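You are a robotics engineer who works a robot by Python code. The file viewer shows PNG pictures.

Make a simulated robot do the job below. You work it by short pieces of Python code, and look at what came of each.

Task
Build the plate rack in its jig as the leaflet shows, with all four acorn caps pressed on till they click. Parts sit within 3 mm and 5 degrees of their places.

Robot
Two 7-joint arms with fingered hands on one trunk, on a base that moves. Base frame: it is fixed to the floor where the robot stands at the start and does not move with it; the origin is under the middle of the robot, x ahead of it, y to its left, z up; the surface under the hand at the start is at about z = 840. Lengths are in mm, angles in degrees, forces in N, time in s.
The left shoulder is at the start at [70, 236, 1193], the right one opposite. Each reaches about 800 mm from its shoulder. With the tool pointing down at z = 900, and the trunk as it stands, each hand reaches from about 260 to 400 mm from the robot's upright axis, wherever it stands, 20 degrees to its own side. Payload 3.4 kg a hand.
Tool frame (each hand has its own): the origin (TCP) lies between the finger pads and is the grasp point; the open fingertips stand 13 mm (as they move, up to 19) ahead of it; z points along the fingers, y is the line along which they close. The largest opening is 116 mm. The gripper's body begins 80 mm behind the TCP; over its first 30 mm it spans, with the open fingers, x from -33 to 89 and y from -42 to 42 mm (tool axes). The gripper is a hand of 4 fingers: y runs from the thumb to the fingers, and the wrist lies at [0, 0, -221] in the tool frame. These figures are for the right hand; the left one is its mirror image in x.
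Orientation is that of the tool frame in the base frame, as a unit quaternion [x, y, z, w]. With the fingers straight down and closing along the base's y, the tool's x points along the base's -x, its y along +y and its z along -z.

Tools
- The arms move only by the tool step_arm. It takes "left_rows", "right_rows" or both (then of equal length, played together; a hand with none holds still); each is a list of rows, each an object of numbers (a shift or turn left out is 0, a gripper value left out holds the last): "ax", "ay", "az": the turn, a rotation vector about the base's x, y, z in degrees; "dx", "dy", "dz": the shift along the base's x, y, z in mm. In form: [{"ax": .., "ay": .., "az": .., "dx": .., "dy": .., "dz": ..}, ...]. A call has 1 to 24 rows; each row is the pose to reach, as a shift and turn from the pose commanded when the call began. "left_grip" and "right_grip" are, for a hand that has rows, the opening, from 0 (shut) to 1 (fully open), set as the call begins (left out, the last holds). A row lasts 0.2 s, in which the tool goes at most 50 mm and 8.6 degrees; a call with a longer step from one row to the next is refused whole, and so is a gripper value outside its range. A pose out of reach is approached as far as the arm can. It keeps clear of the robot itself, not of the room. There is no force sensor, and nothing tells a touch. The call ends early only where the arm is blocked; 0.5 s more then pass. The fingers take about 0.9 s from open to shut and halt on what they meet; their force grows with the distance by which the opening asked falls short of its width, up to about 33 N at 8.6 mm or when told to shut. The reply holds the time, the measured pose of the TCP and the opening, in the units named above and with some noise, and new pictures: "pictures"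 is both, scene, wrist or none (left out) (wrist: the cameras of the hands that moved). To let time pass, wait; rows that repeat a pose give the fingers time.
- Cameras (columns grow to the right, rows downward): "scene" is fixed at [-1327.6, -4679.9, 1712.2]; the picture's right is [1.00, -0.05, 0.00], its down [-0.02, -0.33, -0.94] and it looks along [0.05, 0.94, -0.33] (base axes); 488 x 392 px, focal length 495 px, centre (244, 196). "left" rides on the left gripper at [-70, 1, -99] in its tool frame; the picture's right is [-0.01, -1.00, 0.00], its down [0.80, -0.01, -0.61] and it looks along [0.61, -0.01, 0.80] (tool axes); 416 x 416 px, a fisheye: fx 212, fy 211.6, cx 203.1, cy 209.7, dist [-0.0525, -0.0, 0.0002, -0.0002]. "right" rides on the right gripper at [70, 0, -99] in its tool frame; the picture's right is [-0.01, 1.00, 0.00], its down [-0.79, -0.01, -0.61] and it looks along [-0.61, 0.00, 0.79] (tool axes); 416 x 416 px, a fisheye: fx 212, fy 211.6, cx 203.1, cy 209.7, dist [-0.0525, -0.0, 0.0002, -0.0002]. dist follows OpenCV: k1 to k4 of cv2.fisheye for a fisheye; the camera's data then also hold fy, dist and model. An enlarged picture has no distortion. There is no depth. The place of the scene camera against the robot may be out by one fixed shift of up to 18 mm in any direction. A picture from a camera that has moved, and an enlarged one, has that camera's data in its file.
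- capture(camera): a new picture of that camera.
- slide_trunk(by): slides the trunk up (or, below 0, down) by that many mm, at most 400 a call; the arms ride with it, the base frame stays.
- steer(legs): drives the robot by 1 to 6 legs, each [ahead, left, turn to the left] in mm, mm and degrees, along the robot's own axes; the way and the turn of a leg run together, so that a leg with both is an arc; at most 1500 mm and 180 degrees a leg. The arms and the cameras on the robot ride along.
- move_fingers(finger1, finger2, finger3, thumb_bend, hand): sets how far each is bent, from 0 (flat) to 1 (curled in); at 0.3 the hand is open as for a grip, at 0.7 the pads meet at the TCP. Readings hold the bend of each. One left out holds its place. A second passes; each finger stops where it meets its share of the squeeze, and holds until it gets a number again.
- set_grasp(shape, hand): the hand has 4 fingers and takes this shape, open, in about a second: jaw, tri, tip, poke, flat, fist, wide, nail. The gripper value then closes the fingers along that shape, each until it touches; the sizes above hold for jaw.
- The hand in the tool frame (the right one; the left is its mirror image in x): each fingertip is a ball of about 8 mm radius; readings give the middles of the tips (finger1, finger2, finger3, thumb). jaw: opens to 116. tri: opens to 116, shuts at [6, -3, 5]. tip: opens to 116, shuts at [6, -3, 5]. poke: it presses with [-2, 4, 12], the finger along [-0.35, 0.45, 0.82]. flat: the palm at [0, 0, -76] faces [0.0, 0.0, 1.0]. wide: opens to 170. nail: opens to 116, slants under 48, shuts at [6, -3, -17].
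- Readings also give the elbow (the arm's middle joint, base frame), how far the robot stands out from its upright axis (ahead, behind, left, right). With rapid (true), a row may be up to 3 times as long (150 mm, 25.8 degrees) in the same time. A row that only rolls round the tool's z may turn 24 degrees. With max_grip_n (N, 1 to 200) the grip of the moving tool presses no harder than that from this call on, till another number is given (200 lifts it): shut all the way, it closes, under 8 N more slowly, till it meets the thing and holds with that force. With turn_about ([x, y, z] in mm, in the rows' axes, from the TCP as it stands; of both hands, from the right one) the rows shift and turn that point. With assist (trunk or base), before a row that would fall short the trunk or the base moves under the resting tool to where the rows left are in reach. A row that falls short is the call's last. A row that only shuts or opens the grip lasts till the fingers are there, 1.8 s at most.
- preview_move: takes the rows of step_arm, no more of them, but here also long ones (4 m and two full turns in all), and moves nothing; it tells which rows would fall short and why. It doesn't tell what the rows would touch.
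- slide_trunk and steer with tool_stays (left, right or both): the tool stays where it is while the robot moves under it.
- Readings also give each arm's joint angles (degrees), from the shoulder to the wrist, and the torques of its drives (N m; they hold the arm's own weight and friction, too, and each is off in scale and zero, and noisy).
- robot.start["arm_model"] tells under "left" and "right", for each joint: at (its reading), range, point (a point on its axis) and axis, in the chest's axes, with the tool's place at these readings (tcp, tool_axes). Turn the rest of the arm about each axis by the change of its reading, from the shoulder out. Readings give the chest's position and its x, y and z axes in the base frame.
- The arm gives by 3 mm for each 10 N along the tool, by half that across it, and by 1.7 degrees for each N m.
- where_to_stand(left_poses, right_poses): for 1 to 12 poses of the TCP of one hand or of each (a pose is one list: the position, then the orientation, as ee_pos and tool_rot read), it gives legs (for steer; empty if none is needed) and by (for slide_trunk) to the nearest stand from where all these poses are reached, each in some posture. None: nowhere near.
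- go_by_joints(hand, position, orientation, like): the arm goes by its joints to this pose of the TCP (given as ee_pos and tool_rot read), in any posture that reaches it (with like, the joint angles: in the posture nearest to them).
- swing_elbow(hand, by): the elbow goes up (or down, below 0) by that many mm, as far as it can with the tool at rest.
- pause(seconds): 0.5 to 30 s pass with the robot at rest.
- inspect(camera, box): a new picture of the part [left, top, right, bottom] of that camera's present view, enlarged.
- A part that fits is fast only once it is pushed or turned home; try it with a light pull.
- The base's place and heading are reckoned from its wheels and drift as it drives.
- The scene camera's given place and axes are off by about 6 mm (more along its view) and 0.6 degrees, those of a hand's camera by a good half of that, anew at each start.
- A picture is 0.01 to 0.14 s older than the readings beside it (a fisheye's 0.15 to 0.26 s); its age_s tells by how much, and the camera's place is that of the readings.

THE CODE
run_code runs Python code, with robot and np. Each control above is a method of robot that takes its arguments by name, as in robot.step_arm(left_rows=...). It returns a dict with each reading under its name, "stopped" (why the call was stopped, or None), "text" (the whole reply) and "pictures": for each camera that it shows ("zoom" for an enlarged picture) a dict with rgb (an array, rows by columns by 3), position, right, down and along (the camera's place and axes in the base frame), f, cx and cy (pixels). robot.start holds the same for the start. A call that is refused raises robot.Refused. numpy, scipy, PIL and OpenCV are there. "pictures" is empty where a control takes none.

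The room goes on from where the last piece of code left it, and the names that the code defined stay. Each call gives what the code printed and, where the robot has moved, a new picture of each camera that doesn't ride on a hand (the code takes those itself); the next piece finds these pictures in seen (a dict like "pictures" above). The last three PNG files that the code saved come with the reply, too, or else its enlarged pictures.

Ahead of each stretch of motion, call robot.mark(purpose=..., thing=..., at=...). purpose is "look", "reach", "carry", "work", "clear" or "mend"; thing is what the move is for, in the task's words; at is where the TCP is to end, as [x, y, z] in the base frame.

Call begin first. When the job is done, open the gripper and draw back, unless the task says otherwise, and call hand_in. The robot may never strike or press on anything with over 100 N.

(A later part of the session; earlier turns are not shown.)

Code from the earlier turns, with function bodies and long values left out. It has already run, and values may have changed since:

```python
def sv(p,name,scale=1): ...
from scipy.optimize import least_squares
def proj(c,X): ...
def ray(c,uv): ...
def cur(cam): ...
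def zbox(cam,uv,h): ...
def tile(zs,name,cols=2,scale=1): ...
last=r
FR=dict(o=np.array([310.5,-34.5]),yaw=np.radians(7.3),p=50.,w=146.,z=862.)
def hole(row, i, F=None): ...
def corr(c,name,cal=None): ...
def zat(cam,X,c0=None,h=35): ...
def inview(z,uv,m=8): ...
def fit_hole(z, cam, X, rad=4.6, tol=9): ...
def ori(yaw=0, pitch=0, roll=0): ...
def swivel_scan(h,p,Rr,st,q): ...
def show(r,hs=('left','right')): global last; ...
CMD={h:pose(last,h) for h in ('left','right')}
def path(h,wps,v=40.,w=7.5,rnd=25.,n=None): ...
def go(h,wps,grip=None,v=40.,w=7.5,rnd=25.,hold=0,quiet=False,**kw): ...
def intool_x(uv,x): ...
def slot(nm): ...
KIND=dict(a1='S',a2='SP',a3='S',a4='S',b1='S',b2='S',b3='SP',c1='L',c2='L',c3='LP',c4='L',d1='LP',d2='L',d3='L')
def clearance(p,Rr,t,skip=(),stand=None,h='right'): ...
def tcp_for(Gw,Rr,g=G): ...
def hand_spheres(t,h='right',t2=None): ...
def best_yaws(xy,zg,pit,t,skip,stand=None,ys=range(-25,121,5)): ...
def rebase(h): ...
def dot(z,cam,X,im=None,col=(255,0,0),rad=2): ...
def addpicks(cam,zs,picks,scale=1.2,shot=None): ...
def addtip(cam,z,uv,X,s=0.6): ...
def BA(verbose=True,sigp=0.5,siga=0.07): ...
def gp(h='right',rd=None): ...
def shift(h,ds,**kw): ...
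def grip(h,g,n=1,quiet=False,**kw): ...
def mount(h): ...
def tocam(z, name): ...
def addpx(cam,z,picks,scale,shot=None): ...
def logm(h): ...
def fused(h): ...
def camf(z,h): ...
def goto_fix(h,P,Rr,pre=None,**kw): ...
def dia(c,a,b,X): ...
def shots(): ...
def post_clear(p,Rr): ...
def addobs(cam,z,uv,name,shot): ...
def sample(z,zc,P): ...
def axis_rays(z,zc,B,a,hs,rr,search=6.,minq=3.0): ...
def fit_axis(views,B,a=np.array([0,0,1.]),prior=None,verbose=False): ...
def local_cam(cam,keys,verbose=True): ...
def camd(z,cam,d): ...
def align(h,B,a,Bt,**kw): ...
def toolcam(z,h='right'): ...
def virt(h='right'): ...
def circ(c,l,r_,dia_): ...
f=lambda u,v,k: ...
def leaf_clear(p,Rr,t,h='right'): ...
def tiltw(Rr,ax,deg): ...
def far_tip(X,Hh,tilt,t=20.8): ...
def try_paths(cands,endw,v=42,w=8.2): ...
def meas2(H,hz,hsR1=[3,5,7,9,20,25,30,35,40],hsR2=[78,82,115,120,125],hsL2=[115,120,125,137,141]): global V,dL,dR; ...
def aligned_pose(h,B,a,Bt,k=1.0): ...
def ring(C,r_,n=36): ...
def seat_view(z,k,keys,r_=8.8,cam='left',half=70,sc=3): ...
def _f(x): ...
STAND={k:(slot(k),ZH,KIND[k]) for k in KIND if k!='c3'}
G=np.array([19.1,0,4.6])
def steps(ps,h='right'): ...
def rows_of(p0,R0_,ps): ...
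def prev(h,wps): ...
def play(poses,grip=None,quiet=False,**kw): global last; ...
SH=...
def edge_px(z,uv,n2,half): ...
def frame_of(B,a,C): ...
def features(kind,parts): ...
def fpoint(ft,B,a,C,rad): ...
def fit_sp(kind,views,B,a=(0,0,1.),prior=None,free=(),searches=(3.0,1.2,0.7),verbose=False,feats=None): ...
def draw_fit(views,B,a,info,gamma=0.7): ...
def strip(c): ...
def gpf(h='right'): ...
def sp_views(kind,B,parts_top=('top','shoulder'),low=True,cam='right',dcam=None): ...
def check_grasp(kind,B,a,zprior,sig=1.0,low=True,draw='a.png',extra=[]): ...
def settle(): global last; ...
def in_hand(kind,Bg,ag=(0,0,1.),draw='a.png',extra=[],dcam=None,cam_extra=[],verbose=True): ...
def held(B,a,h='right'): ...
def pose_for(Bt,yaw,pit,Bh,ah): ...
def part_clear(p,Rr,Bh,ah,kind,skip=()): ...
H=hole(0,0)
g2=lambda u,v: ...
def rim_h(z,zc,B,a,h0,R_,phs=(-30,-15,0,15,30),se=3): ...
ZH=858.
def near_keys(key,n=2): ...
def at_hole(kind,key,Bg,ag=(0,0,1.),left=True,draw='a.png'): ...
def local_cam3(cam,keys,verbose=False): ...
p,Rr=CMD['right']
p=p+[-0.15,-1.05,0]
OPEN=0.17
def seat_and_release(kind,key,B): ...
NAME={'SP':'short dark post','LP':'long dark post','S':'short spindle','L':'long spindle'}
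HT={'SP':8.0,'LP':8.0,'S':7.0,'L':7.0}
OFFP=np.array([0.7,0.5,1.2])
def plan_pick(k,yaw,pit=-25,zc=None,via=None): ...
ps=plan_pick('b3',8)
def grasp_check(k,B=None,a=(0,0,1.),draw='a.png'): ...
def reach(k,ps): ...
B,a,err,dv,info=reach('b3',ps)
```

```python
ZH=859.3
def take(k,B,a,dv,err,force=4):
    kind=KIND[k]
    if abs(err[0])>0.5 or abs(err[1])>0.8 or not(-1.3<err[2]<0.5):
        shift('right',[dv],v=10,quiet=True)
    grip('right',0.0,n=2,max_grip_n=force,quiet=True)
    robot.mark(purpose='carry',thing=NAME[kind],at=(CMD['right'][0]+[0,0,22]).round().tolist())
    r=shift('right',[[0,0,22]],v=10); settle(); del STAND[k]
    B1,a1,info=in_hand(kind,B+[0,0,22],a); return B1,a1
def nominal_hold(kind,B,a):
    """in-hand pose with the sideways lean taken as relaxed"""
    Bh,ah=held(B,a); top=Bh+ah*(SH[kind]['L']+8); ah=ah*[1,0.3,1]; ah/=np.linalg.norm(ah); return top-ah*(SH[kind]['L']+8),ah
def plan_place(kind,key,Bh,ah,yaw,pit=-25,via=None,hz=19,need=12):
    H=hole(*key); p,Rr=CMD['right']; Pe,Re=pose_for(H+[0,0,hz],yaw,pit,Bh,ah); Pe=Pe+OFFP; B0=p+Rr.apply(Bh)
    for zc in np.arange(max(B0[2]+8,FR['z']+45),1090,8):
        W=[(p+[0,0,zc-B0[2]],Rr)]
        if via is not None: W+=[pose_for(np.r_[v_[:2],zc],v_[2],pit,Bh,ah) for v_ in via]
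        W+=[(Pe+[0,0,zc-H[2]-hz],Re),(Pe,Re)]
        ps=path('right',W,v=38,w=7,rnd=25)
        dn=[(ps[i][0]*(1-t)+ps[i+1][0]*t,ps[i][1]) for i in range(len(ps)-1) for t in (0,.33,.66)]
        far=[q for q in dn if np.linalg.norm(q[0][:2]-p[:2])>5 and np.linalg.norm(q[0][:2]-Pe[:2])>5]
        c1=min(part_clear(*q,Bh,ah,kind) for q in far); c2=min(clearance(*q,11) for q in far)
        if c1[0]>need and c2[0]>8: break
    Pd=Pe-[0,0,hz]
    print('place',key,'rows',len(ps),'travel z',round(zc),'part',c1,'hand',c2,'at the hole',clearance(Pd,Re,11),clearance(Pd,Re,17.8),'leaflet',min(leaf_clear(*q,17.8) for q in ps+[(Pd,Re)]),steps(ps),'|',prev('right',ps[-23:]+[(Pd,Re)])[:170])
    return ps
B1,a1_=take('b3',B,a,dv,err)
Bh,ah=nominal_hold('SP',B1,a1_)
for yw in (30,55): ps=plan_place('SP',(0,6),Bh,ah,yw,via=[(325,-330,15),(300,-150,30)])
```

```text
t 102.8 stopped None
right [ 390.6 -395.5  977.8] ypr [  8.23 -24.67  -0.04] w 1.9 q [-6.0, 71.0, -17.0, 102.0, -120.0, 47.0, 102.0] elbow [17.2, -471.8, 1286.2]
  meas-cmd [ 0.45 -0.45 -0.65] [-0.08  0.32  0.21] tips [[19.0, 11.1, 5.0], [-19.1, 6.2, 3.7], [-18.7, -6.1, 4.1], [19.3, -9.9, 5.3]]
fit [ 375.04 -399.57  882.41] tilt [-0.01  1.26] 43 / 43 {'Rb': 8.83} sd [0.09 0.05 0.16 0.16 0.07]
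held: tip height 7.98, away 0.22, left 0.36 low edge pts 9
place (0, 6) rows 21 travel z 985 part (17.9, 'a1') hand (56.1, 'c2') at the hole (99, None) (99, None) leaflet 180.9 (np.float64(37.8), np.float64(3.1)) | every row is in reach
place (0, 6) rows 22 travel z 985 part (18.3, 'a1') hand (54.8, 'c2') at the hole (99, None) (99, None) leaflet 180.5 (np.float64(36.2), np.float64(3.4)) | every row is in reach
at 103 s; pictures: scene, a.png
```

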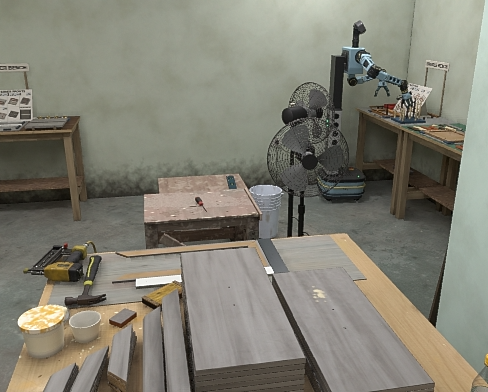

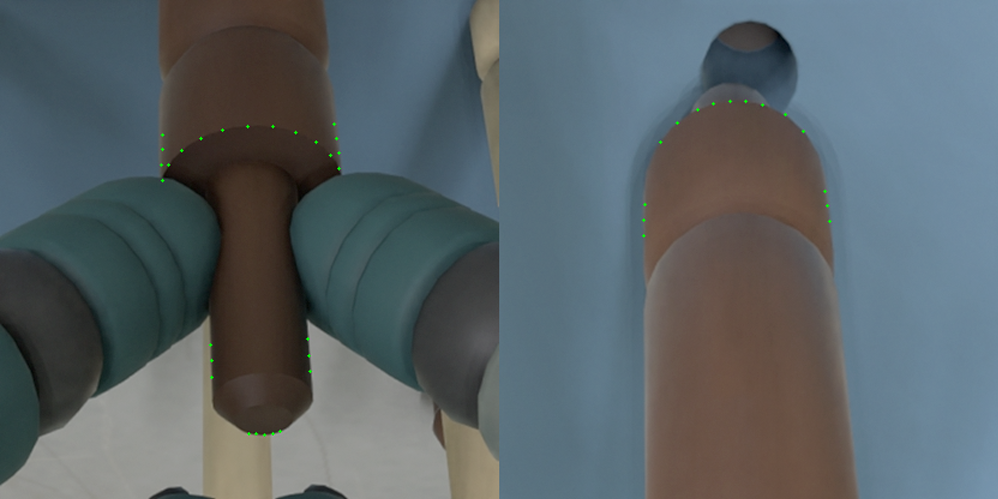

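```python
def free_keys(key,n=5):
    ks=[(r_,i) for r_ in (0,1) for i in range(7) if (r_,i)!=key and (r_,i) not in STAND]
    return sorted(ks,key=lambda k:np.linalg.norm(hole(*k)-hole(*key)))[:n+3]
def at_hole(kind,key,Bg,ag=(0,0,1.),left=False,draw='a.png'):
    H=hole(*key); dR=local_cam3('right',free_keys(key),True)
    B,a,info=in_hand(kind,Bg,ag,dcam=dR,draw=None if left else draw); tip=B-14*a-H
    print(' tip',tip,'tilt',np.degrees(a[:2]))
    if left:
        dL=local_cam('left',near_keys(key),False); zl=zat('left',B+[0,0,20],None,14)
        VL=[(zl,camd(zl,'left',dL),[f for f in features(kind,('low','body')) if f[1]<62])]
        B2,a2,info2=in_hand(kind,B,a,dcam=dR,cam_extra=VL,draw=draw,verbose=False); print(' with left: tip',B2-14*a2-H,'tilt',np.degrees(a2[:2]),info2['inl'],'/',info2['n'])
    return B,a,info
def carry(kind,key,ps,left=False):
    robot.mark(purpose='carry',thing=NAME[kind],at=(ps[-1][0]-[0,0,19]).round().tolist())
    r=play({'right':ps}); settle(); pf,Rr,_=fused('right')
    return at_hole(kind,key,pf+Rr.apply(Bh),Rr.apply(ah),left)
ps=plan_place('SP',(0,6),Bh,ah,42,via=[(325,-330,15),(300,-150,28)])
B,a,info=carry('SP',(0,6),ps,True)
```

```text
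place (0, 6) rows 21 travel z 985 part (18.0, 'a1') hand (56.2, 'c2') at the hole (99, None) (99, None) leaflet 180.9 (np.float64(37.9), np.float64(3.1)) | every row is in reach
t 108.8 stopped None
right [240.8 105.2 983.2] ypr [ 41.93 -24.93   0.48] w 0.6 q [38.0, 17.0, -88.0, 114.0, -160.0, 80.0, 142.0] elbow [168.0, -264.6, 1170.6]
  meas-cmd [-0.77 -1.5   0.08] [ 0.12 -0.02  0.13] tips [[19.2, 10.0, 4.9], [-19.1, 6.2, 3.7], [-18.7, -6.1, 4.1], [19.3, -9.9, 5.3]]
right 5 holes, offset [-0.54 -0.28 -0.09] fused [-0.02 -0.43  0.64]
fit [227.35  98.08 885.99] tilt [ 1.55 -1.96] 43 / 43 {'Rb': 8.83} sd [0.07 0.07 0.17 0.13 0.12]
held: tip height 8.65, away 0.27, left -0.56 low edge pts 9
 tip [-2.33  2.19  4.27] tilt [ 1.55 -1.96]
 with left: tip [-2.38  2.25  4.1 ] tilt [ 1.66 -1.9 ] 69 / 69
at 109 s; pictures: scene, a.png
```

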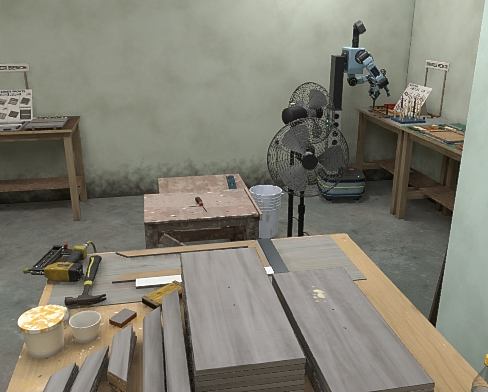

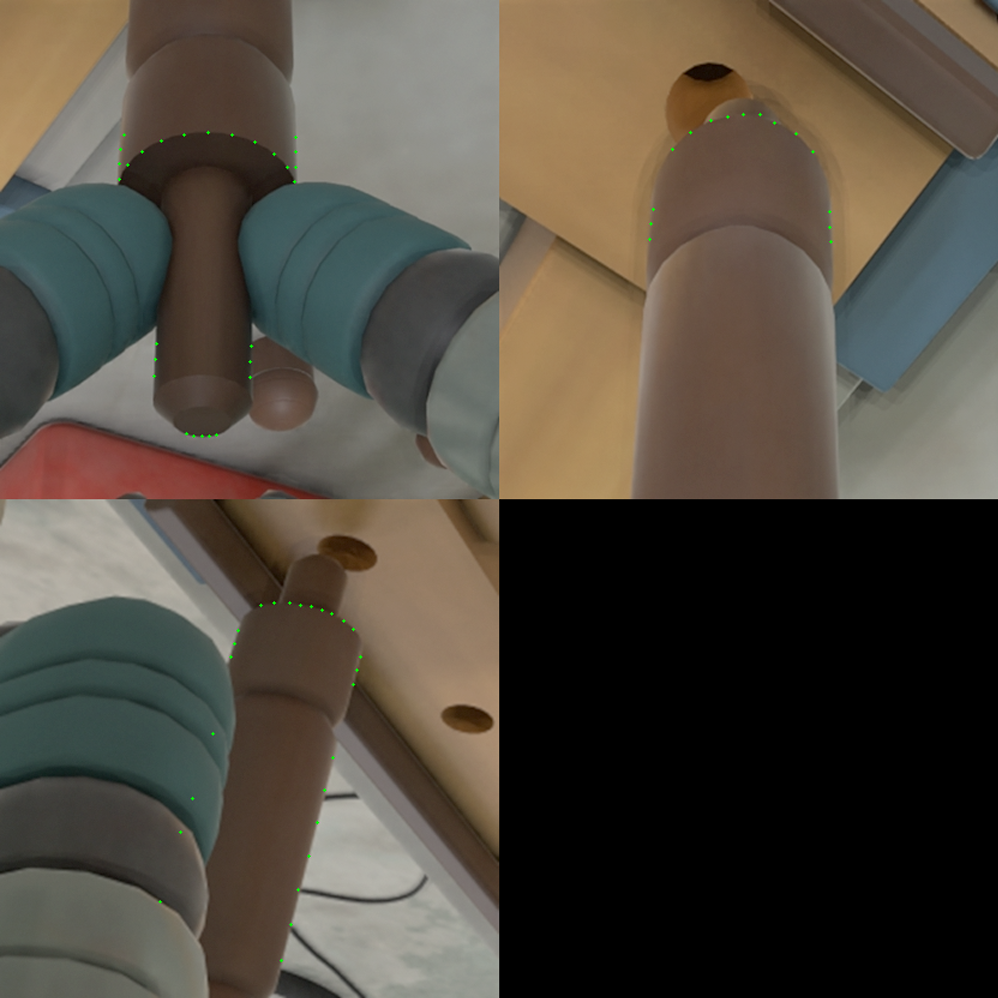

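```python
def insert(kind,key,B,a,left=False,tol=1.1,two_stage=True):
    H=hole(*key)
    for it in range(3):
        tip=B-14*a-H; tl=np.degrees(np.hypot(*a[:2]))
        if np.hypot(*tip[:2])<tol and tl<1.3: break
        if np.hypot(*tip[:2])>12 or tip[2]<0.3: print('STOP: odd measure'); return None
        p1,R1_=aligned_pose('right',B,a,H+[0,0,17.0]); go('right',[(p1,R1_)],v=6,quiet=True); settle()
        B,a,info=at_hole(kind,key,H+[0,0,17.0],left=left)
        if info['inl']<0.8*info['n'] or info['low']<5: print('STOP: poor fit'); return None
    else: print('STOP: not centred'); return None
    robot.mark(purpose='work',thing=NAME[kind]+' into its hole',at=(CMD['right'][0]-[0,0,B[2]-H[2]]).round().tolist())
    p,Rr=CMD['right']; p=p-[tip[0],tip[1],0]; d=tip[2]+5
    rows=([(p,Rr),(p,Rr)] if np.hypot(*tip[:2])>0.35 else [])+[(p-[0,0,d*0.35],Rr),(p-[0,0,d*0.7],Rr),(p-[0,0,d],Rr)]
    play({'right':rows},quiet=True); settle()
    B,a,info=at_hole(kind,key,H+[0,0,9.0],left=left); tip=B-14*a-H
    if np.hypot(*tip[:2])>0.9 or tip[2]>-3 or info['inl']<0.8*info['n']: print('STOP: not in the hole'); return None
    return B
Bs=insert('SP',(0,6),B,a,True)
```

```text
right 6 holes, offset [ 0.64 -0.97 -1.21] fused [ 0.01 -0.44 -0.15]
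fit [228.77  97.68 884.4 ] tilt [ 0.14 -0.09] 43 / 43 {'Rb': 8.83} sd [0.07 0.07 0.17 0.13 0.12]
held: tip height 8.36, away 0.33, left -0.34 low edge pts 9
 tip [-0.56  1.33  2.66] tilt [ 0.14 -0.09]
 with left: tip [-1.96  0.41  2.56] tilt [1.   0.49] 62 / 68
right 6 holes, offset [-0.54  1.42 -1.2 ] fused [ 0.16  0.21 -1.1 ]
fit [229.79  95.52 884.36] tilt [-0.21  0.47] 43 / 43 {'Rb': 8.83} sd [0.07 0.07 0.17 0.13 0.12]
held: tip height 8.72, away 0.27, left 0.21 low edge pts 9
 tip [ 0.54 -0.97  2.61] tilt [-0.21  0.47]
 with left: tip [ 0.43 -1.02  2.75] tilt [-0.2   0.47] 62 / 68
right 5 holes, offset [-0.37 -0.12  0.14] fused [-0.09  0.01  0.2 ]
fit [228.49  96.19 883.91] tilt [-0.35  0.51] 43 / 43 {'Rb': 8.83} sd [0.07 0.07 0.17 0.13 0.12]
held: tip height 8.41, away 0.19, left 0.09 low edge pts 9
 tip [-0.73 -0.3   2.17] tilt [-0.35  0.51]
 with left: tip [-0.88 -0.2   2.17] tilt [-0.27  0.41] 68 / 68
STOP: not centred
at 113 s; pictures: scene, a.png
```

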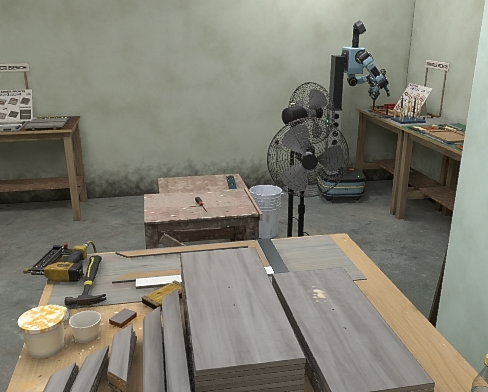

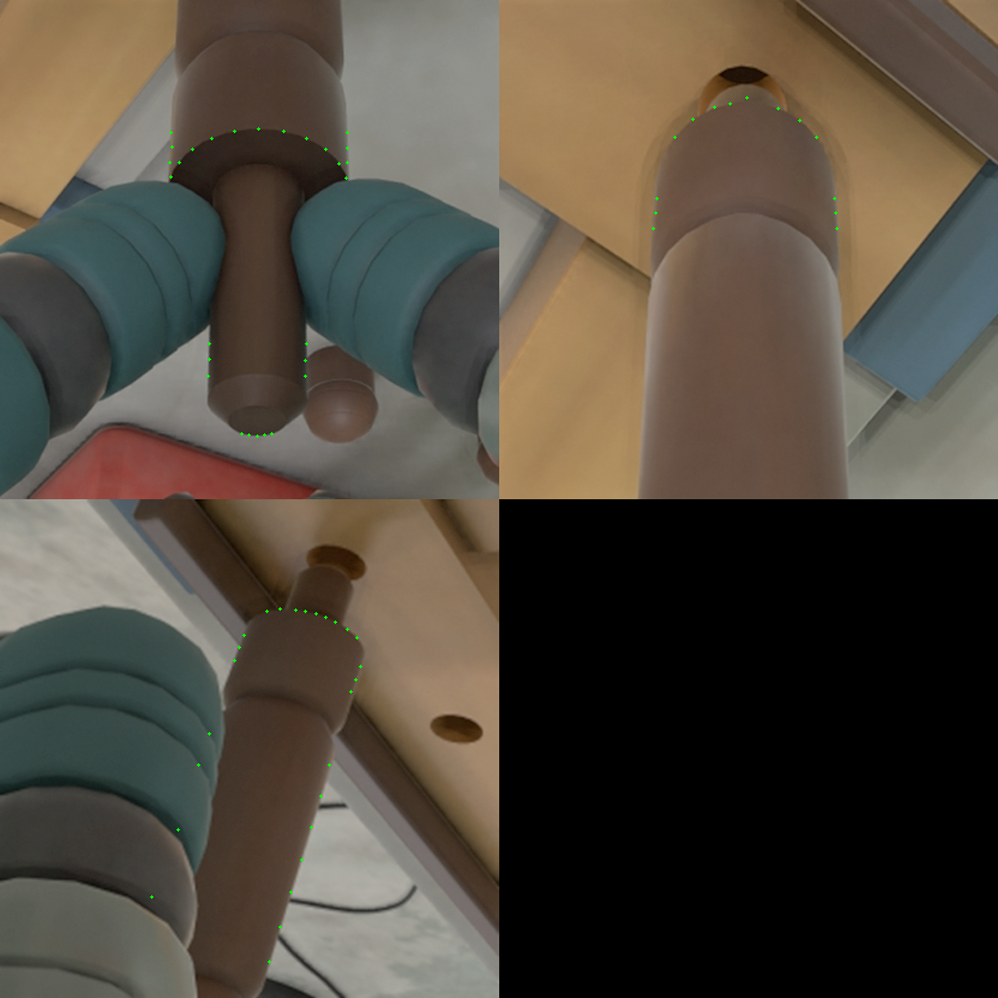

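```python
def insert(kind,key,B,a,left=False,tol=1.7):
    H=hole(*key)
    for it in range(4):
        tip=B-14*a-H; tl=np.degrees(np.hypot(*a[:2]))
        if np.hypot(*tip[:2])<tol and tl<1.5: break
        if np.hypot(*tip[:2])>14 or tip[2]<0.3 or it==3: print('STOP: odd measure'); return None
        p1,R1_=aligned_pose('right',B,a,H+[0,0,17.0]); go('right',[(p1,R1_)],v=6,quiet=True); settle()
        B,a,info=at_hole(kind,key,H+[0,0,17.0],left=left)
        if info['inl']<0.8*info['n'] or info['low']<5: print('STOP: poor fit'); return None
    robot.mark(purpose='work',thing=NAME[kind]+' into its hole',at=(CMD['right'][0]-[0,0,B[2]-H[2]]).round().tolist())
    p,Rr=CMD['right']; p=p-[tip[0],tip[1],0]; d=tip[2]+4.5
    rows=([(p,Rr)] if np.hypot(*tip[:2])>0.35 else [])+[(p-[0,0,d*0.25],Rr),(p-[0,0,d*0.6],Rr),(p-[0,0,d],Rr)]
    play({'right':rows},quiet=True); settle()
    B,a,info=at_hole(kind,key,H+[0,0,9.5],left=left); tip=B-14*a-H
    if np.hypot(*tip[:2])>1.0 or tip[2]>-2.8 or info['inl']<0.8*info['n']: print('STOP: not in the hole'); return None
    return B
H=hole(0,6); B=H+[-0.8,-0.18,16.17]; a=np.array([np.radians(-0.35),np.radians(0.51),1.])
Bs=insert('SP',(0,6),B,a,False)
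if Bs is not None:
    seat_and_release('SP',(0,6),Bs)
    print(best_yaws(slot('d1'),ZH+158,-25,17.8,['d1'],ys=range(-10,80,10)))
    ps=plan_pick('d1',5)
```

```text
right 5 holes, offset [0.05 1.45 0.31] fused [-0.09  0.86 -0.05]
fit [229.44  95.87 878.39] tilt [-0.16  0.11] 41 / 43 {'Rb': 8.83} sd [0.08 0.07 0.17 0.13 0.12]
held: tip height 8.59, away 0.20, left 0.39 low edge pts 7
 tip [ 0.18 -0.52 -3.36] tilt [-0.16  0.11]
[(-10, 17.5), (0, 14.3), (10, 11.8), (20, 10.5), (30, 10.8), (40, 12.8), (50, 16.0), (60, 20.2), (70, 19.2)]
Traceback (most recent call last):
  File "code92", line 23, in <module>
    ps=plan_pick('d1',5)
  File "code87", line 21, in plan_pick
    print('pick',k,'rows',len(best),'travel z',round(zc_),'clear on the way',min(far),'at ends',min(cs),'|',prev('right',best)[:160])
                                                                                                ~~~^^^^
TypeError: '<' not supported between instances of 'str' and 'tuple'
at 117 s; pictures: scene, a.png
```

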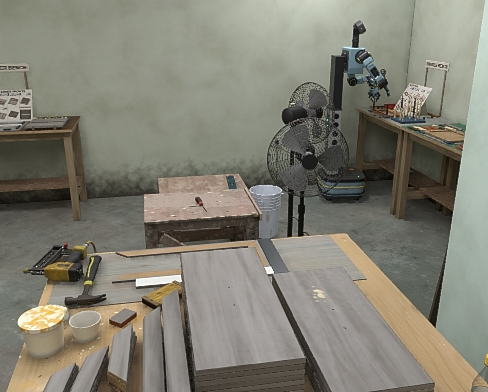

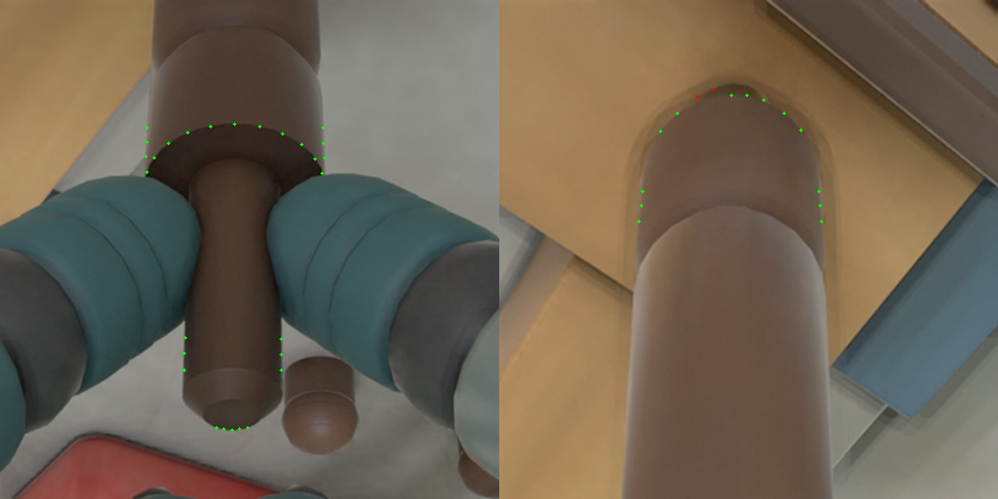

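```python
_clear=clearance; _pclear=part_clear
def clearance(*a_,**k_): c=_clear(*a_,**k_); return (c[0],str(c[1]))
def part_clear(*a_,**k_): c=_pclear(*a_,**k_); return (c[0],str(c[1]))
sv(zat('left',hole(0,6)+[0,0,30],None,20),'b.png',1.2)
ps=plan_pick('d1',27)
```

```text
pick d1 rows 18 travel z 1081 clear on the way 16.3 at ends (4.6, '(0, 6)') | every row is in reach
at 117 s; pictures: scene, b.png
```

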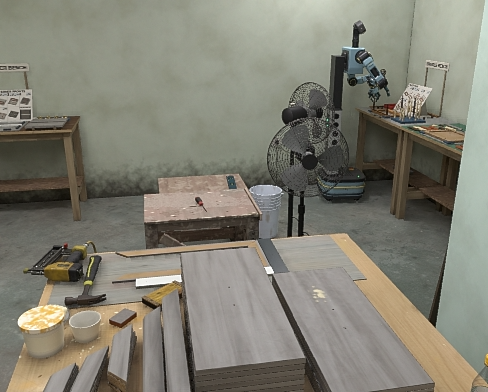

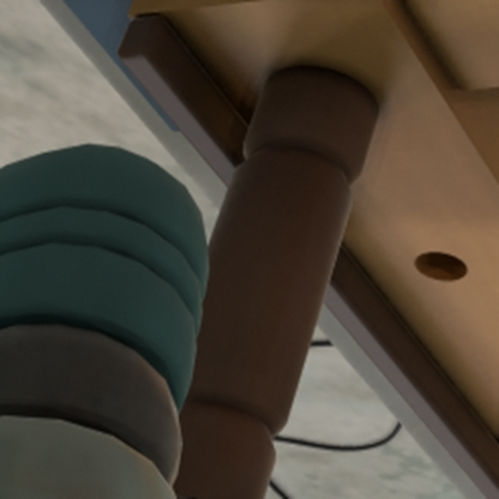

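```python
def dense(ps,p0=None):
    ps=([p0] if p0 else [])+list(ps); return [(ps[i][0]*(1-t)+ps[i+1][0]*t,ps[i][1] if t<.5 else ps[i+1][1]) for i in range(len(ps)-1) for t in (0,.33,.66)]+[ps[-1]]
def plan_pick(k,yaw,pit=-25,via=None,need=13):
    kind=KIND[k]; Rg=ori(yaw,pit); Ga=np.r_[slot(k),ZH+SH[kind]['L']+HT[kind]]; Pg=tcp_for(Ga,Rg,G)+OFFP
    p,Rr=CMD['right']; cands=sorted([(u,d) for u in range(44,170,15) for d in range(44,170,15)],key=lambda c:c[0]+c[1]); best=None
    for up,dn_ in cands:
        W=[(p+[0,0,up],Rr)]+([(np.r_[via,(p[2]+up+Pg[2]+dn_)/2],Rg)] if via is not None else [])+[(Pg+[0,0,dn_],Rg),(Pg,Rg)]
        ps=path('right',W,v=40,rnd=20); dn=dense(ps)
        far=[q for q in dn if np.linalg.norm(q[0][:2]-p[:2])>8 and np.linalg.norm(q[0][:2]-Pg[:2])>8]
        c=min(clearance(*q,17.8) for q in far)
        if c[0]>need: best=ps; break
    print('pick',k,'rows',len(best),'up/down',up,dn_,'clear on the way',c,'at the end',clearance(Pg-OFFP,Rg,17.8,[k]),'min',min(clearance(*q,17.8) for q in dn),'|',prev('right',best)[:160])
    return best
ps=plan_pick('d1',27)
B,a,err,dv,info=reach('d1',ps)
```

```text
pick d1 rows 17 up/down 44 89 clear on the way (16.3, '(1, 0)') at the end (10.5, 'd2') min (4.6, '(0, 6)') | every row is in reach
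t 121.5 stopped None
right [ 495.5 -275.5 1030.1] ypr [ 27.36 -24.95  -0.01] w 20.3 q [48.0, 59.0, -61.0, 90.0, -111.0, 57.0, 90.0] elbow [133.1, -434.3, 1287.2]
  meas-cmd [-0.26  0.76 -0.64] [-0.03  0.04  0.36] tips [[18.5, 18.0, 4.7], [-18.8, 17.7, 3.9], [-19.4, -18.1, 4.9], [18.1, -17.9, 5.4]]
fit [ 480.8  -282.7   859.59] tilt [-0.11 -0.13] 43 / 43 {'Rb': 8.83} sd [0.06 0.06 0.16 0.08 0.05]
 to go (away, left, up) [-1.21 -0.24 -0.21]
at 122 s; pictures: scene, a.png
```

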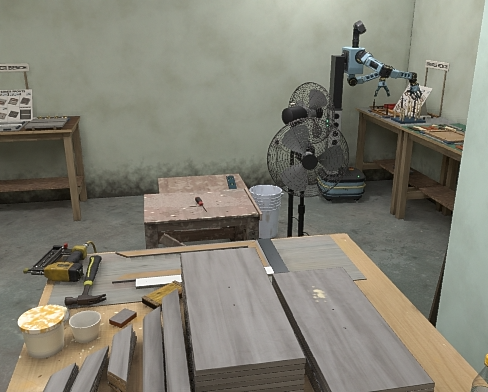

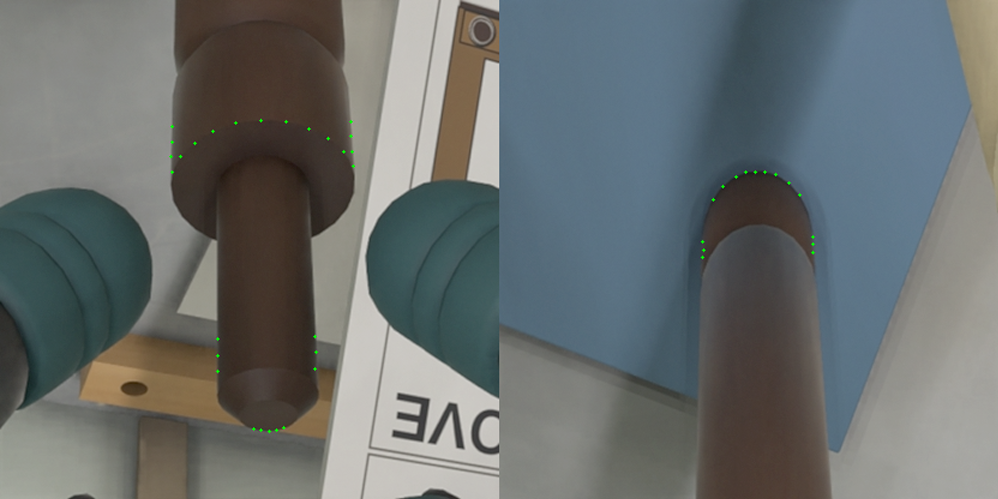

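```python
B1,a1_=take('d1',B,a,dv,err)
Bh,ah=nominal_hold('LP',B1,a1_)
ps=plan_place('LP',(1,6),Bh,ah,42,via=[(455,-170,32)])
```

```text
t 125.0 stopped None
right [ 493.5 -276.1 1052.7] ypr [ 27.39 -24.93  -0.13] w 1.5 q [49.0, 60.0, -60.0, 92.0, -110.0, 60.0, 91.0] elbow [131.5, -435.1, 1291.1]
  meas-cmd [-1.29  0.92  0.17] [-0.14  0.01  0.33] tips [[18.9, 10.1, 5.1], [-19.0, 6.4, 4.4], [-19.5, -5.9, 4.4], [18.3, -9.8, 5.9]]
fit [ 481.7  -285.8   881.26] tilt [-0.56  0.61] 43 / 43 {'Rb': 8.83} sd [0.07 0.05 0.16 0.08 0.06]
held: tip height 8.51, away -0.31, left 0.15 low edge pts 9
place (1, 6) rows 15 travel z 913 part (30.3, '(1, 0)') hand (40.6, '(1, 0)') at the hole (99, 'None') (99, 'None') leaflet 109.8 (np.float64(35.9), np.float64(1.5)) | every row is in reach
at 126 s; pictures: scene, a.png
```

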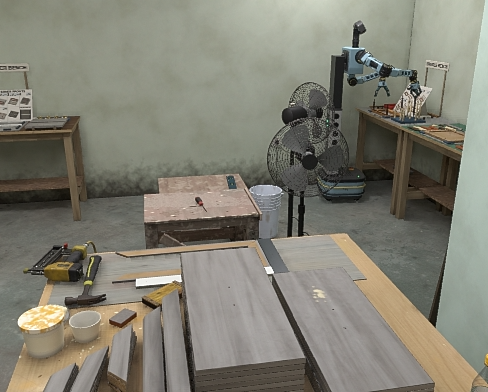

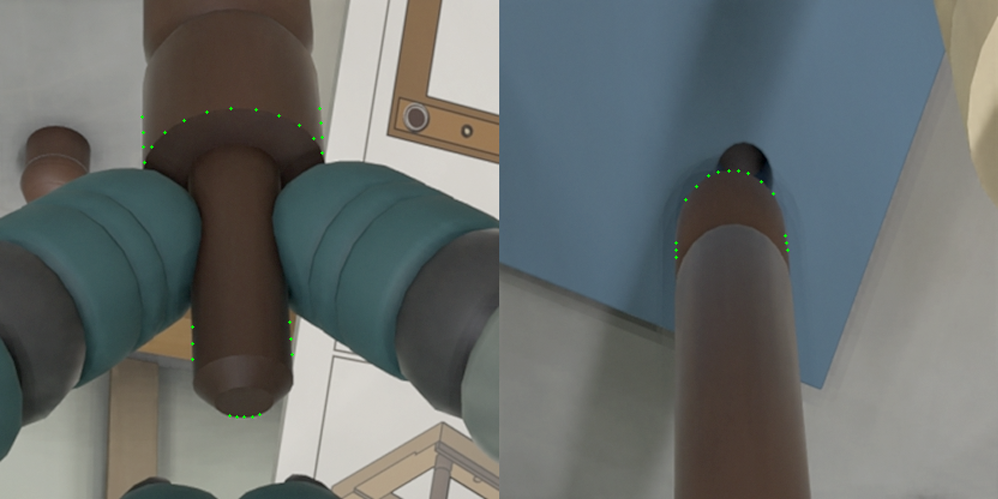

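```python
def lateral_init(kind,Bg,ag,dcam):
    ag=np.array(ag,float); s=SH[kind]; z=zat('right',Bg+ag*25,None,32); zc=camd(z,'right',dcam)
    rr=(s['Rc']-0.5,s['Rc']+0.6); o=axis_rays(z,zc,Bg,ag,[2,4,6,22,28,34,40,46,52],rr,search=9.5)
    if len(o)<4: return Bg,ag
    top=s['L']+8; c=np.median([x[1]*top/(top-x[0]) for x in o]); T=Bg+ag*top; Bn=Bg+c*o[0][5]; an=(T-Bn)/np.linalg.norm(T-Bn)
    return T-an*top,an
def at_hole(kind,key,Bg,ag=(0,0,1.),left=False,draw='a.png'):
    H=hole(*key); dR=local_cam3('right',free_keys(key),True); pf,Rr,dp=fused('right')
    ag=np.array(ag,float); g=pf+Rr.apply(G)+dR-dp; top=SH[kind]['L']+HT[kind]+0.4
    an=(g-Bg)/np.linalg.norm(g-Bg); Bg,ag=lateral_init(kind,g-an*top,an,dR)
    B,a,info=in_hand(kind,Bg,ag,dcam=dR,draw=None if left else draw); tip=B-14*a-H
    print(' tip',tip,'tilt',np.degrees(a[:2]))
    if left:
        dL=local_cam('left',near_keys(key),False); zl=zat('left',B+[0,0,20],None,14)
        VL=[(zl,camd(zl,'left',dL),[f for f in features(kind,('low','body')) if f[1]<42])]
        B2,a2,info2=in_hand(kind,B,a,dcam=dR,cam_extra=VL,draw=draw,verbose=False); print(' with left: tip',B2-14*a2-H,'tilt',np.degrees(a2[:2]),info2['inl'],'/',info2['n'])
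    return B,a,info
def carry(kind,key,ps,left=False):
    robot.mark(purpose='carry',thing=NAME[kind],at=(ps[-1][0]-[0,0,19]).round().tolist())
    r=play({'right':ps}); settle(); pf,Rr,_=fused('right')
    return at_hole(kind,key,pf+Rr.apply(Bh),Rr.apply(ah),left)
B,a,info=carry('LP',(1,6),ps,True)
```

```text
t 129.2 stopped None
right [ 381.3  124.8 1057.7] ypr [ 41.89 -24.66   0.46] w 1.5 q [56.0, 10.0, -78.0, 95.0, -138.0, 78.0, 128.0] elbow [229.1, -230.6, 1234.8]
  meas-cmd [ 0.45 -0.54 -0.92] [0.09 0.18 0.08] tips [[18.9, 10.1, 5.1], [-19.0, 6.4, 4.4], [-19.5, -5.9, 4.4], [18.3, -9.8, 5.9]]
right 2 holes, offset [-0.19  0.77 -0.51] fused [ 0.35 -0.37 -0.43]
fit [369.56 115.05 886.54] tilt [-0.45  0.31] 43 / 43 {'Rb': 8.83} sd [0.06 0.06 0.16 0.07 0.07]
held: tip height 8.81, away -0.36, left 0.35 low edge pts 9
 tip [1.34 0.51 4.8 ] tilt [-0.45  0.31]
 with left: tip [ 3.04 -0.13  4.65] tilt [-0.95  0.56] 52 / 59
at 130 s; pictures: scene, a.png
```

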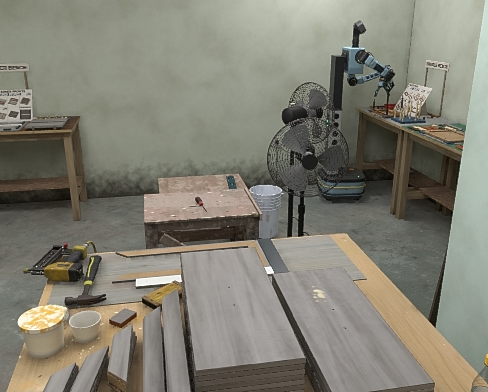

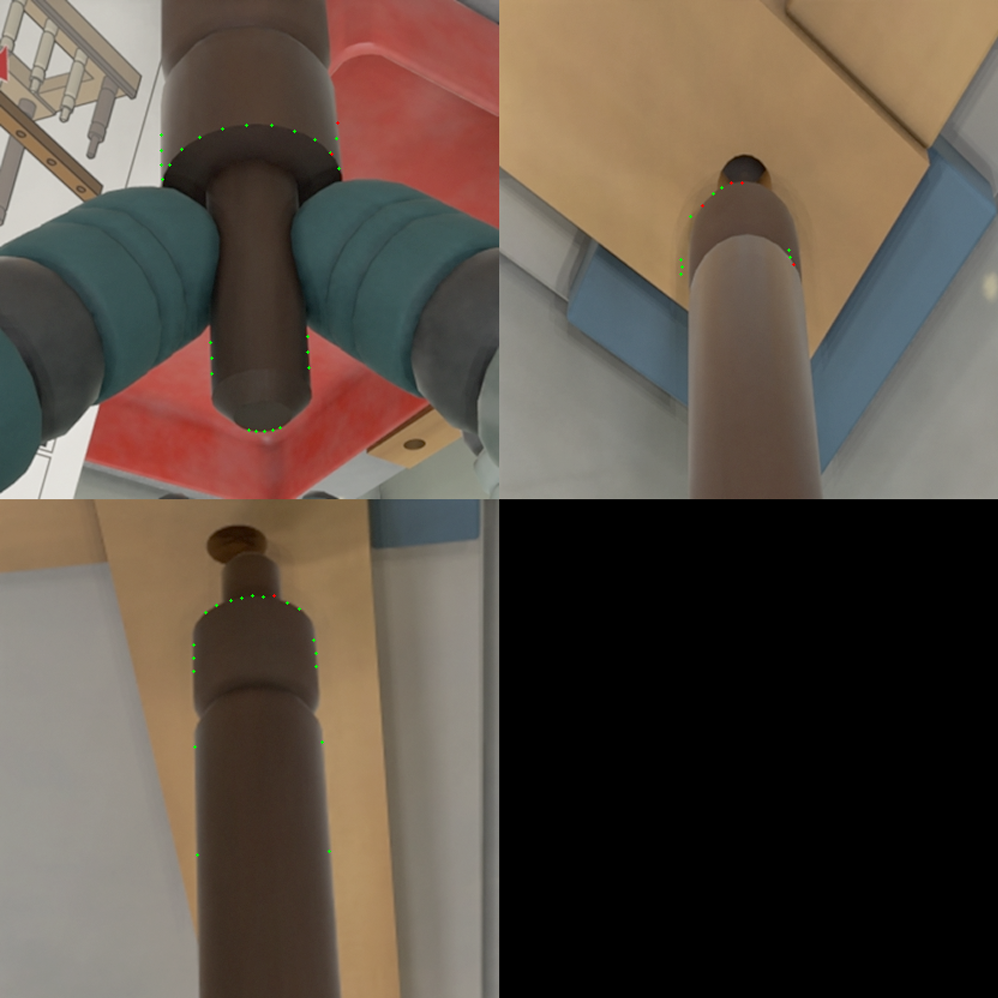

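```python
def left_lateral(kind,key,B,a):
    dL=local_cam('left',near_keys(key),False); zl=zat('left',B+[0,0,15],None,14); s=SH[kind]
    o=axis_rays(zl,camd(zl,'left',dL),B,a,[2,4,6,8,20,26,32],(s['Rc']-.6,s['Rc']+.5),3.0); print(' left camera: part is',np.round([x[1] for x in o],2),'along',o[0][5],'from the fit; dL',dL[:2])
    return np.median([x[1] for x in o])*o[0][5]
left_lateral('LP',(1,6),B,a)
for i in range(2):
    settle(); B,a,info=at_hole('LP',(1,6),B,a); left_lateral('LP',(1,6),B,a); print(last['right_fingertips'])
```

```text
left camera: part is [1.5  1.5  1.45 1.5  1.45 1.5  1.5 ] along [1.   0.06 0.01] from the fit; dL [-0.52  0.12]
right 2 holes, offset [-0.29  0.74 -0.52] fused [ 0.35 -0.37 -0.43]
fit [369.7  115.08 886.58] tilt [-0.52  0.29] 43 / 43 {'Rb': 8.83} sd [0.06 0.06 0.16 0.07 0.07]
held: tip height 8.87, away -0.31, left 0.35 low edge pts 9
 tip [1.5  0.55 4.84] tilt [-0.52  0.29]
 left camera: part is [1.1  1.1  1.15 1.15 1.15 1.2  1.1 ] along [1.   0.06 0.01] from the fit; dL [-0.52  0.07]
[[18.9, 10.1, 5.1], [-19.0, 6.4, 4.4], [-19.5, -5.9, 4.4], [18.3, -9.8, 5.9]]
right 2 holes, offset [-0.25  0.76 -0.52] fused [ 0.35 -0.37 -0.43]
fit [368.1  113.58 886.29] tilt [0.15 0.93] 36 / 43 {'Rb': 8.83} sd [0.09 0.08 0.16 0.09 0.08]
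held: tip height 9.18, away 0.01, left 0.38 low edge pts 4
 tip [-0.26 -1.11  4.55] tilt [0.15 0.93]
 left camera: part is [2.7  2.6  2.6  2.65 2.4  2.45 2.35] along [ 1.    0.06 -0.  ] from the fit; dL [-0.52  0.07]
[[18.9, 10.1, 5.1], [-19.0, 6.4, 4.4], [-19.5, -5.9, 4.4], [18.3, -9.8, 5.9]]
at 131 s; pictures: scene, a.png
```

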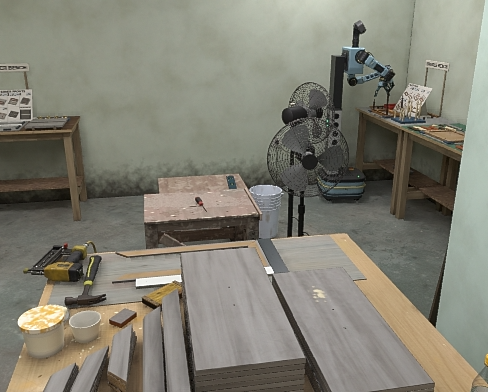

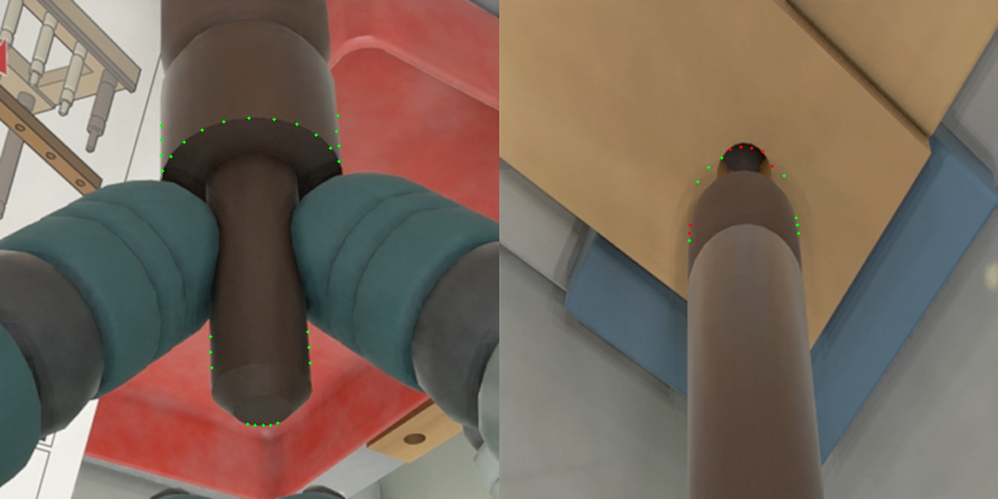

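```python
_feat=features
def features(kind,parts):
    F=[f for f in _feat(kind,parts) if not (f[0]=='c' and f[1]==0)]
    if 'low' in parts: F+=[('c',0,'Rl',ph) for ph in (-70,-60,-52,-44,-36,36,44,52,60,70)]
    return F
B,a,info=at_hole('LP',(1,6),hole(1,6)+[1.5,0.5,18.8])
H=hole(1,6); zl=zat('left',H+[0,0,12],None,10); zc=corr(zl,'left')
f_=fit_hole(zl,'left',H); print(f_)
im=zl['rgb'].copy(); 
for d_,col in (([-1.1,0.3,0],(0,255,0)),): dot(zl,'left',ring(H,4.6,16)-d_,im,col,1); dot(zl,'left',ring(B-14*a,2.75,10)-d_,im,(255,255,0),1); dot(zl,'left',ring(B,8.86,20)-d_,im,(255,0,0),1)
zr=V=sp_views('LP',B)[1][0]; dR=local_cam3('right',free_keys((1,6))); im2=zr['rgb'].copy(); dot(zr,'right',ring(H,4.6,16)-dR,im2,(0,255,0),1); dot(zr,'right',ring(B,8.86,20)-dR,im2,(255,0,0),1)
tile([im[50:300,90:340],im2[70:320,80:330]],'b.png',scale=2.4)
```

```text
right 2 holes, offset [-0.24  0.76 -0.52] fused [ 0.35 -0.37 -0.43]
fit [369.65 115.06 886.62] tilt [-0.51  0.3 ] 44 / 44 {'Rb': 8.83} sd [0.06 0.06 0.16 0.07 0.07]
held: tip height 8.83, away -0.36, left 0.38 low edge pts 10
 tip [1.45 0.52 4.88] tilt [-0.51  0.3 ]
None
at 131 s; pictures: a.png, b.png
```

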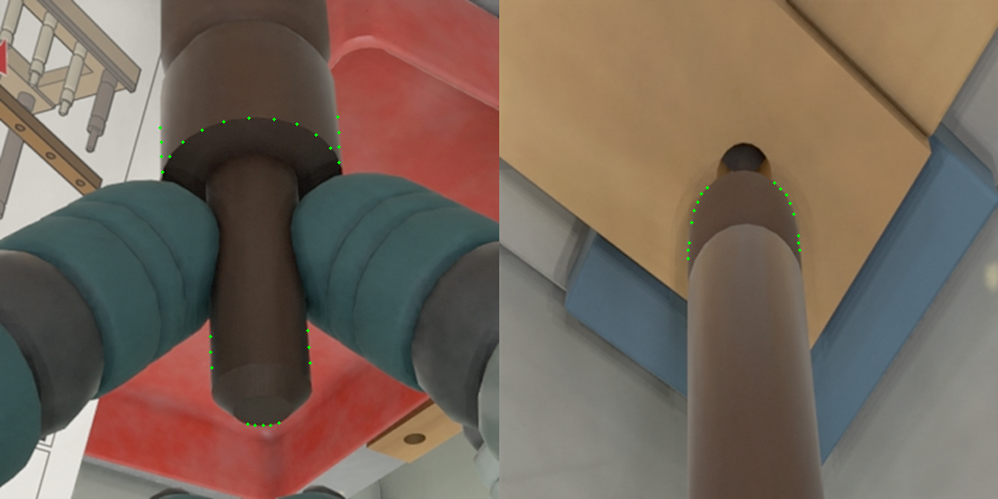

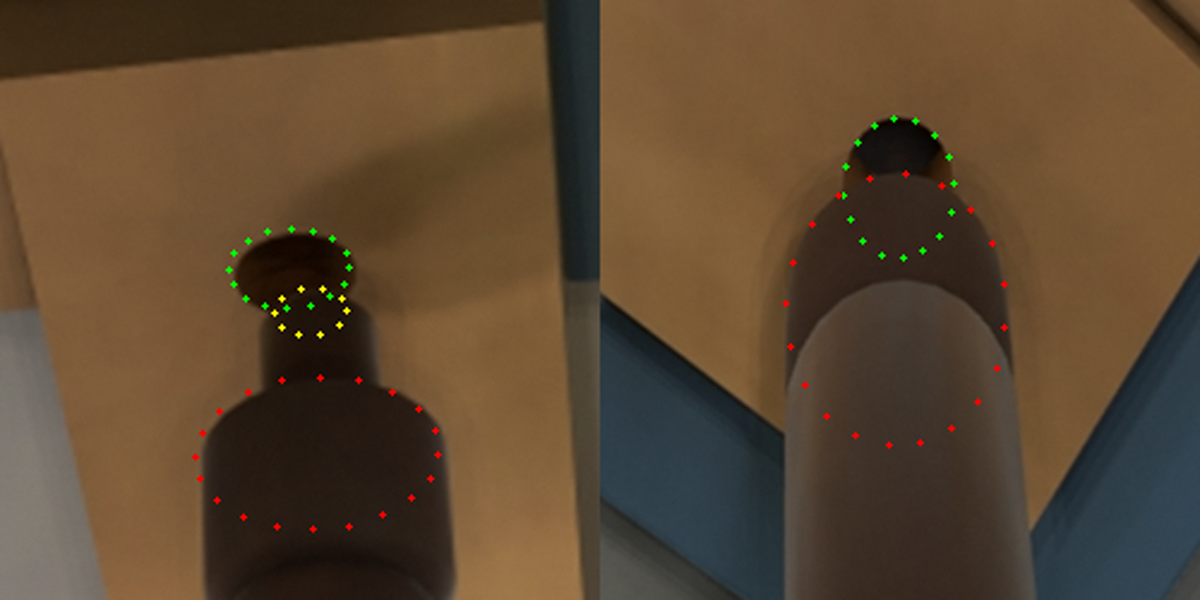

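```python
Bs=insert('LP',(1,6),B,a)
if Bs is not None:
    seat_and_release('LP',(1,6),Bs)
    for k in ('c1','c2','c4','d2','d3'): print(k,best_yaws(slot(k),ZH+157,-25,17.8,[k],ys=range(-10,80,10)))
    for i in (1,2,3,4,5): print(i,best_yaws(hole(1,i)[:2],FR['z']+157,-25,17.8,[],{**STAND,**{(1,j):(hole(1,j)[:2],FR['z'],'L') for j in range(1,i)}},ys=range(-10,80,10)))
```

```text
right 2 holes, offset [1.3  2.21 0.51] fused [0.15 1.23 0.42]
fit [368.09 114.67 876.84] tilt [-0.57  0.27] 43 / 44 {'Rb': 8.83} sd [0.06 0.06 0.16 0.07 0.07]
held: tip height 8.93, away -0.44, left 0.41 low edge pts 9
 tip [-0.09  0.14 -4.9 ] tilt [-0.57  0.27]
c1 [(-10, 17.3), (0, 13.9), (10, 11.2), (20, 9.9), (30, 10.3), (40, 12.1), (50, 15.4), (60, 19.7), (70, 23.8)]
c2 [(-10, 9.9), (0, 10.4), (10, 12.5), (20, 14.1), (30, 11.9), (40, 12.0), (50, 9.5), (60, 5.5), (70, 4.1)]
c4 [(-10, 34.9), (0, 31.8), (10, 29.1), (20, 28.0), (30, 29.2), (40, 31.7), (50, 32.3), (60, 30.3), (70, 28.3)]
d2 [(-10, 17.3), (0, 13.9), (10, 11.2), (20, 9.9), (30, 10.3), (40, 12.1), (50, 15.4), (60, 19.7), (70, 18.5)]
d3 [(-10, 9.9), (0, 10.4), (10, 12.5), (20, 15.5), (30, 19.1), (40, 14.4), (50, 9.5), (60, 5.5), (70, 4.1)]
1 [(-10, 12.1), (0, 8.6), (10, 3.8), (20, 0.4), (30, -0.2), (40, 2.4), (50, 7.1), (60, 11.9), (70, 17.1)]
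2 [(-10, 15.5), (0, 12.1), (10, 9.2), (20, 7.8), (30, 8.2), (40, 10.1), (50, 13.5), (60, 17.9), (70, 21.9)]
3 [(-10, 15.5), (0, 12.1), (10, 9.2), (20, 7.8), (30, 8.2), (40, 10.1), (50, 13.5), (60, 17.9), (70, 21.9)]
4 [(-10, 15.5), (0, 12.1), (10, 9.2), (20, 7.8), (30, 8.2), (40, 10.1), (50, 13.5), (60, 17.9), (70, 21.9)]
5 [(-10, -0.0), (0, 2.1), (10, 6.5), (20, 7.8), (30, 8.2), (40, 5.1), (50, 0.8), (60, -2.5), (70, -3.5)]
at 135 s; pictures: scene, a.png
```

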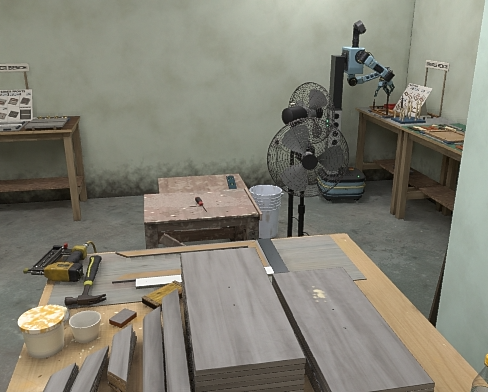

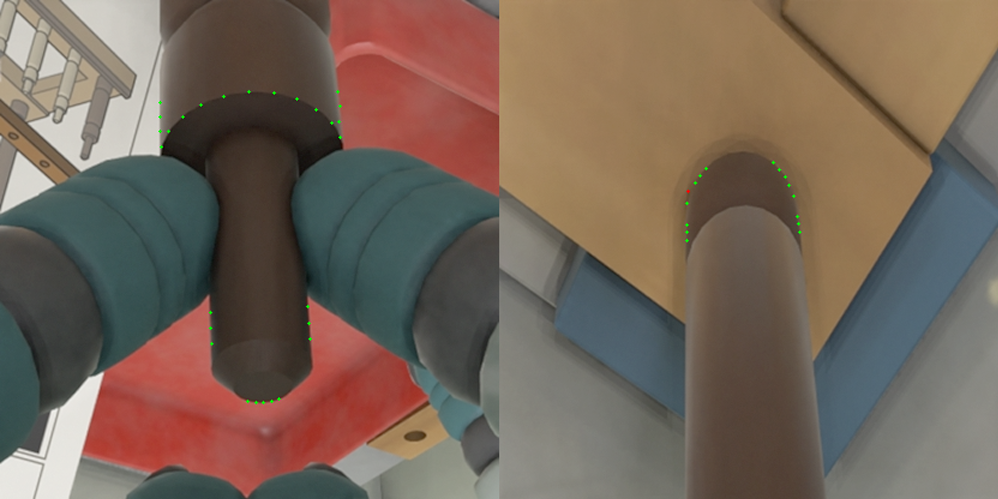

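```python
def hole_arc(cam,key,d,phs=(-62,-50,-38,-25,-12,0,12,25,38,50,62),R_=4.6):
    """edge points on the near arc of the target hole; d: present camera offset"""
    H=hole(*key); z=zat(cam,H,None,16); Hc=H.copy(); up=np.array([0,0,1.])
    for se in (1.6,0.7):
        zc=camd(z,cam,d); C=zc['position']; M=[]
        for ph in phs:
            P,tg=fpoint(('c',0,'R',ph),Hc,up,C,{'R':R_}); uv=proj(zc,P); t2=proj(zc,P+0.1*tg)-uv; t2/=np.linalg.norm(t2); n2=np.array([t2[1],-t2[0]]); n3=(P-Hc)/R_
            px=(proj(zc,P+0.1*n3)-uv)@n2*10; e=edge_px(z,uv,n2,max(se*abs(px),3.5))
            if e is not None: M.append((n3[:2],(e[0]-uv)@n2/px))
        if len(M)<6: return None
        N=np.array([m[0] for m in M]); v=np.array([m[1] for m in M]); s=least_squares(lambda x:(N@x-v)/0.08,np.zeros(2),loss='cauchy',f_scale=1.5); Hc[:2]+=s.x
    ni=int((np.abs(s.fun)<2.5).sum())
    return (H-Hc,ni) if ni>=7 else None
def at_hole(kind,key,Bg,ag=(0,0,1.),left=False,draw='a.png'):
    H=hole(*key); dR=local_cam3('right',free_keys(key),True); pf,Rr,dp=fused('right'); nref=not np.allclose(dR,dp)
    if Bg[2]-H[2]>14.5:
        ha=hole_arc('right',key,dR); print(' own hole',ha)
        if ha is not None and np.linalg.norm(ha[0])<(0.7 if nref else 2.5): dR=dR+ha[0]*(0.4 if nref else 1)
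        elif not nref: print(' NO REFERENCE')
    ag=np.array(ag,float); g=pf+Rr.apply(G)+dR-dp; top=SH[kind]['L']+HT[kind]+0.4
    an=(g-Bg)/np.linalg.norm(g-Bg); Bg,ag=lateral_init(kind,g-an*top,an,dR)
    B,a,info=in_hand(kind,Bg,ag,dcam=dR,draw=draw); tip=B-14*a-H; info['nref']=nref
    print(' tip',tip,'tilt',np.degrees(a[:2]))
    if left: left_lateral(kind,key,B,a)
    return B,a,info
ps=plan_pick('c1',28)
robot.mark(purpose='reach',thing='long spindle',at=ps[-1][0].round().tolist())
r=play({'right':ps}); settle()
B0=np.r_[slot('c1'),ZH]; V=sp_views('L',B0)
for T_ in (14,):
    SH['L']['T']=T_
    B,a,info=fit_sp('L',V,B0,prior=lambda B,a:[(B[2]-ZH)/0.6,a[0]/0.01,a[1]/0.01],free=('Rc','Rf','Rl'),searches=(3.5,1.3,0.7),verbose=True)
print(B-B0)
tile(draw_fit(V,B,a,info),'a.png',scale=1.4)
```

```text
pick c1 rows 15 up/down 44 59 clear on the way (18.6, '(1, 6)') at the end (10.0, 'c2') min (4.7, '(1, 6)') | every row is in reach
t 139.6 stopped None
right [ 435.3 -283.5 1027.5] ypr [ 28.07 -25.15   0.14] w 18.6 q [44.0, 71.0, -64.0, 104.0, -110.0, 51.0, 95.0] elbow [87.4, -459.9, 1310.2]
  meas-cmd [-0.66  0.38 -2.24] [ 0.19 -0.08  0.13] tips [[18.8, 17.7, 3.1], [-18.8, 18.0, 5.4], [-18.6, -17.1, 4.8], [18.3, -18.0, 4.8]]
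fit [ 419.9  -290.66  859.84] tilt [-0.04 -0.05] 42 / 44 {'Rc': 6.98, 'Rf': 2.93, 'Rl': 6.99, 'Rb': 7.1} sd [0.18 0.11 0.47 0.21 0.12]
[-1.79  0.93  0.54]
at 140 s; pictures: scene, a.png
```

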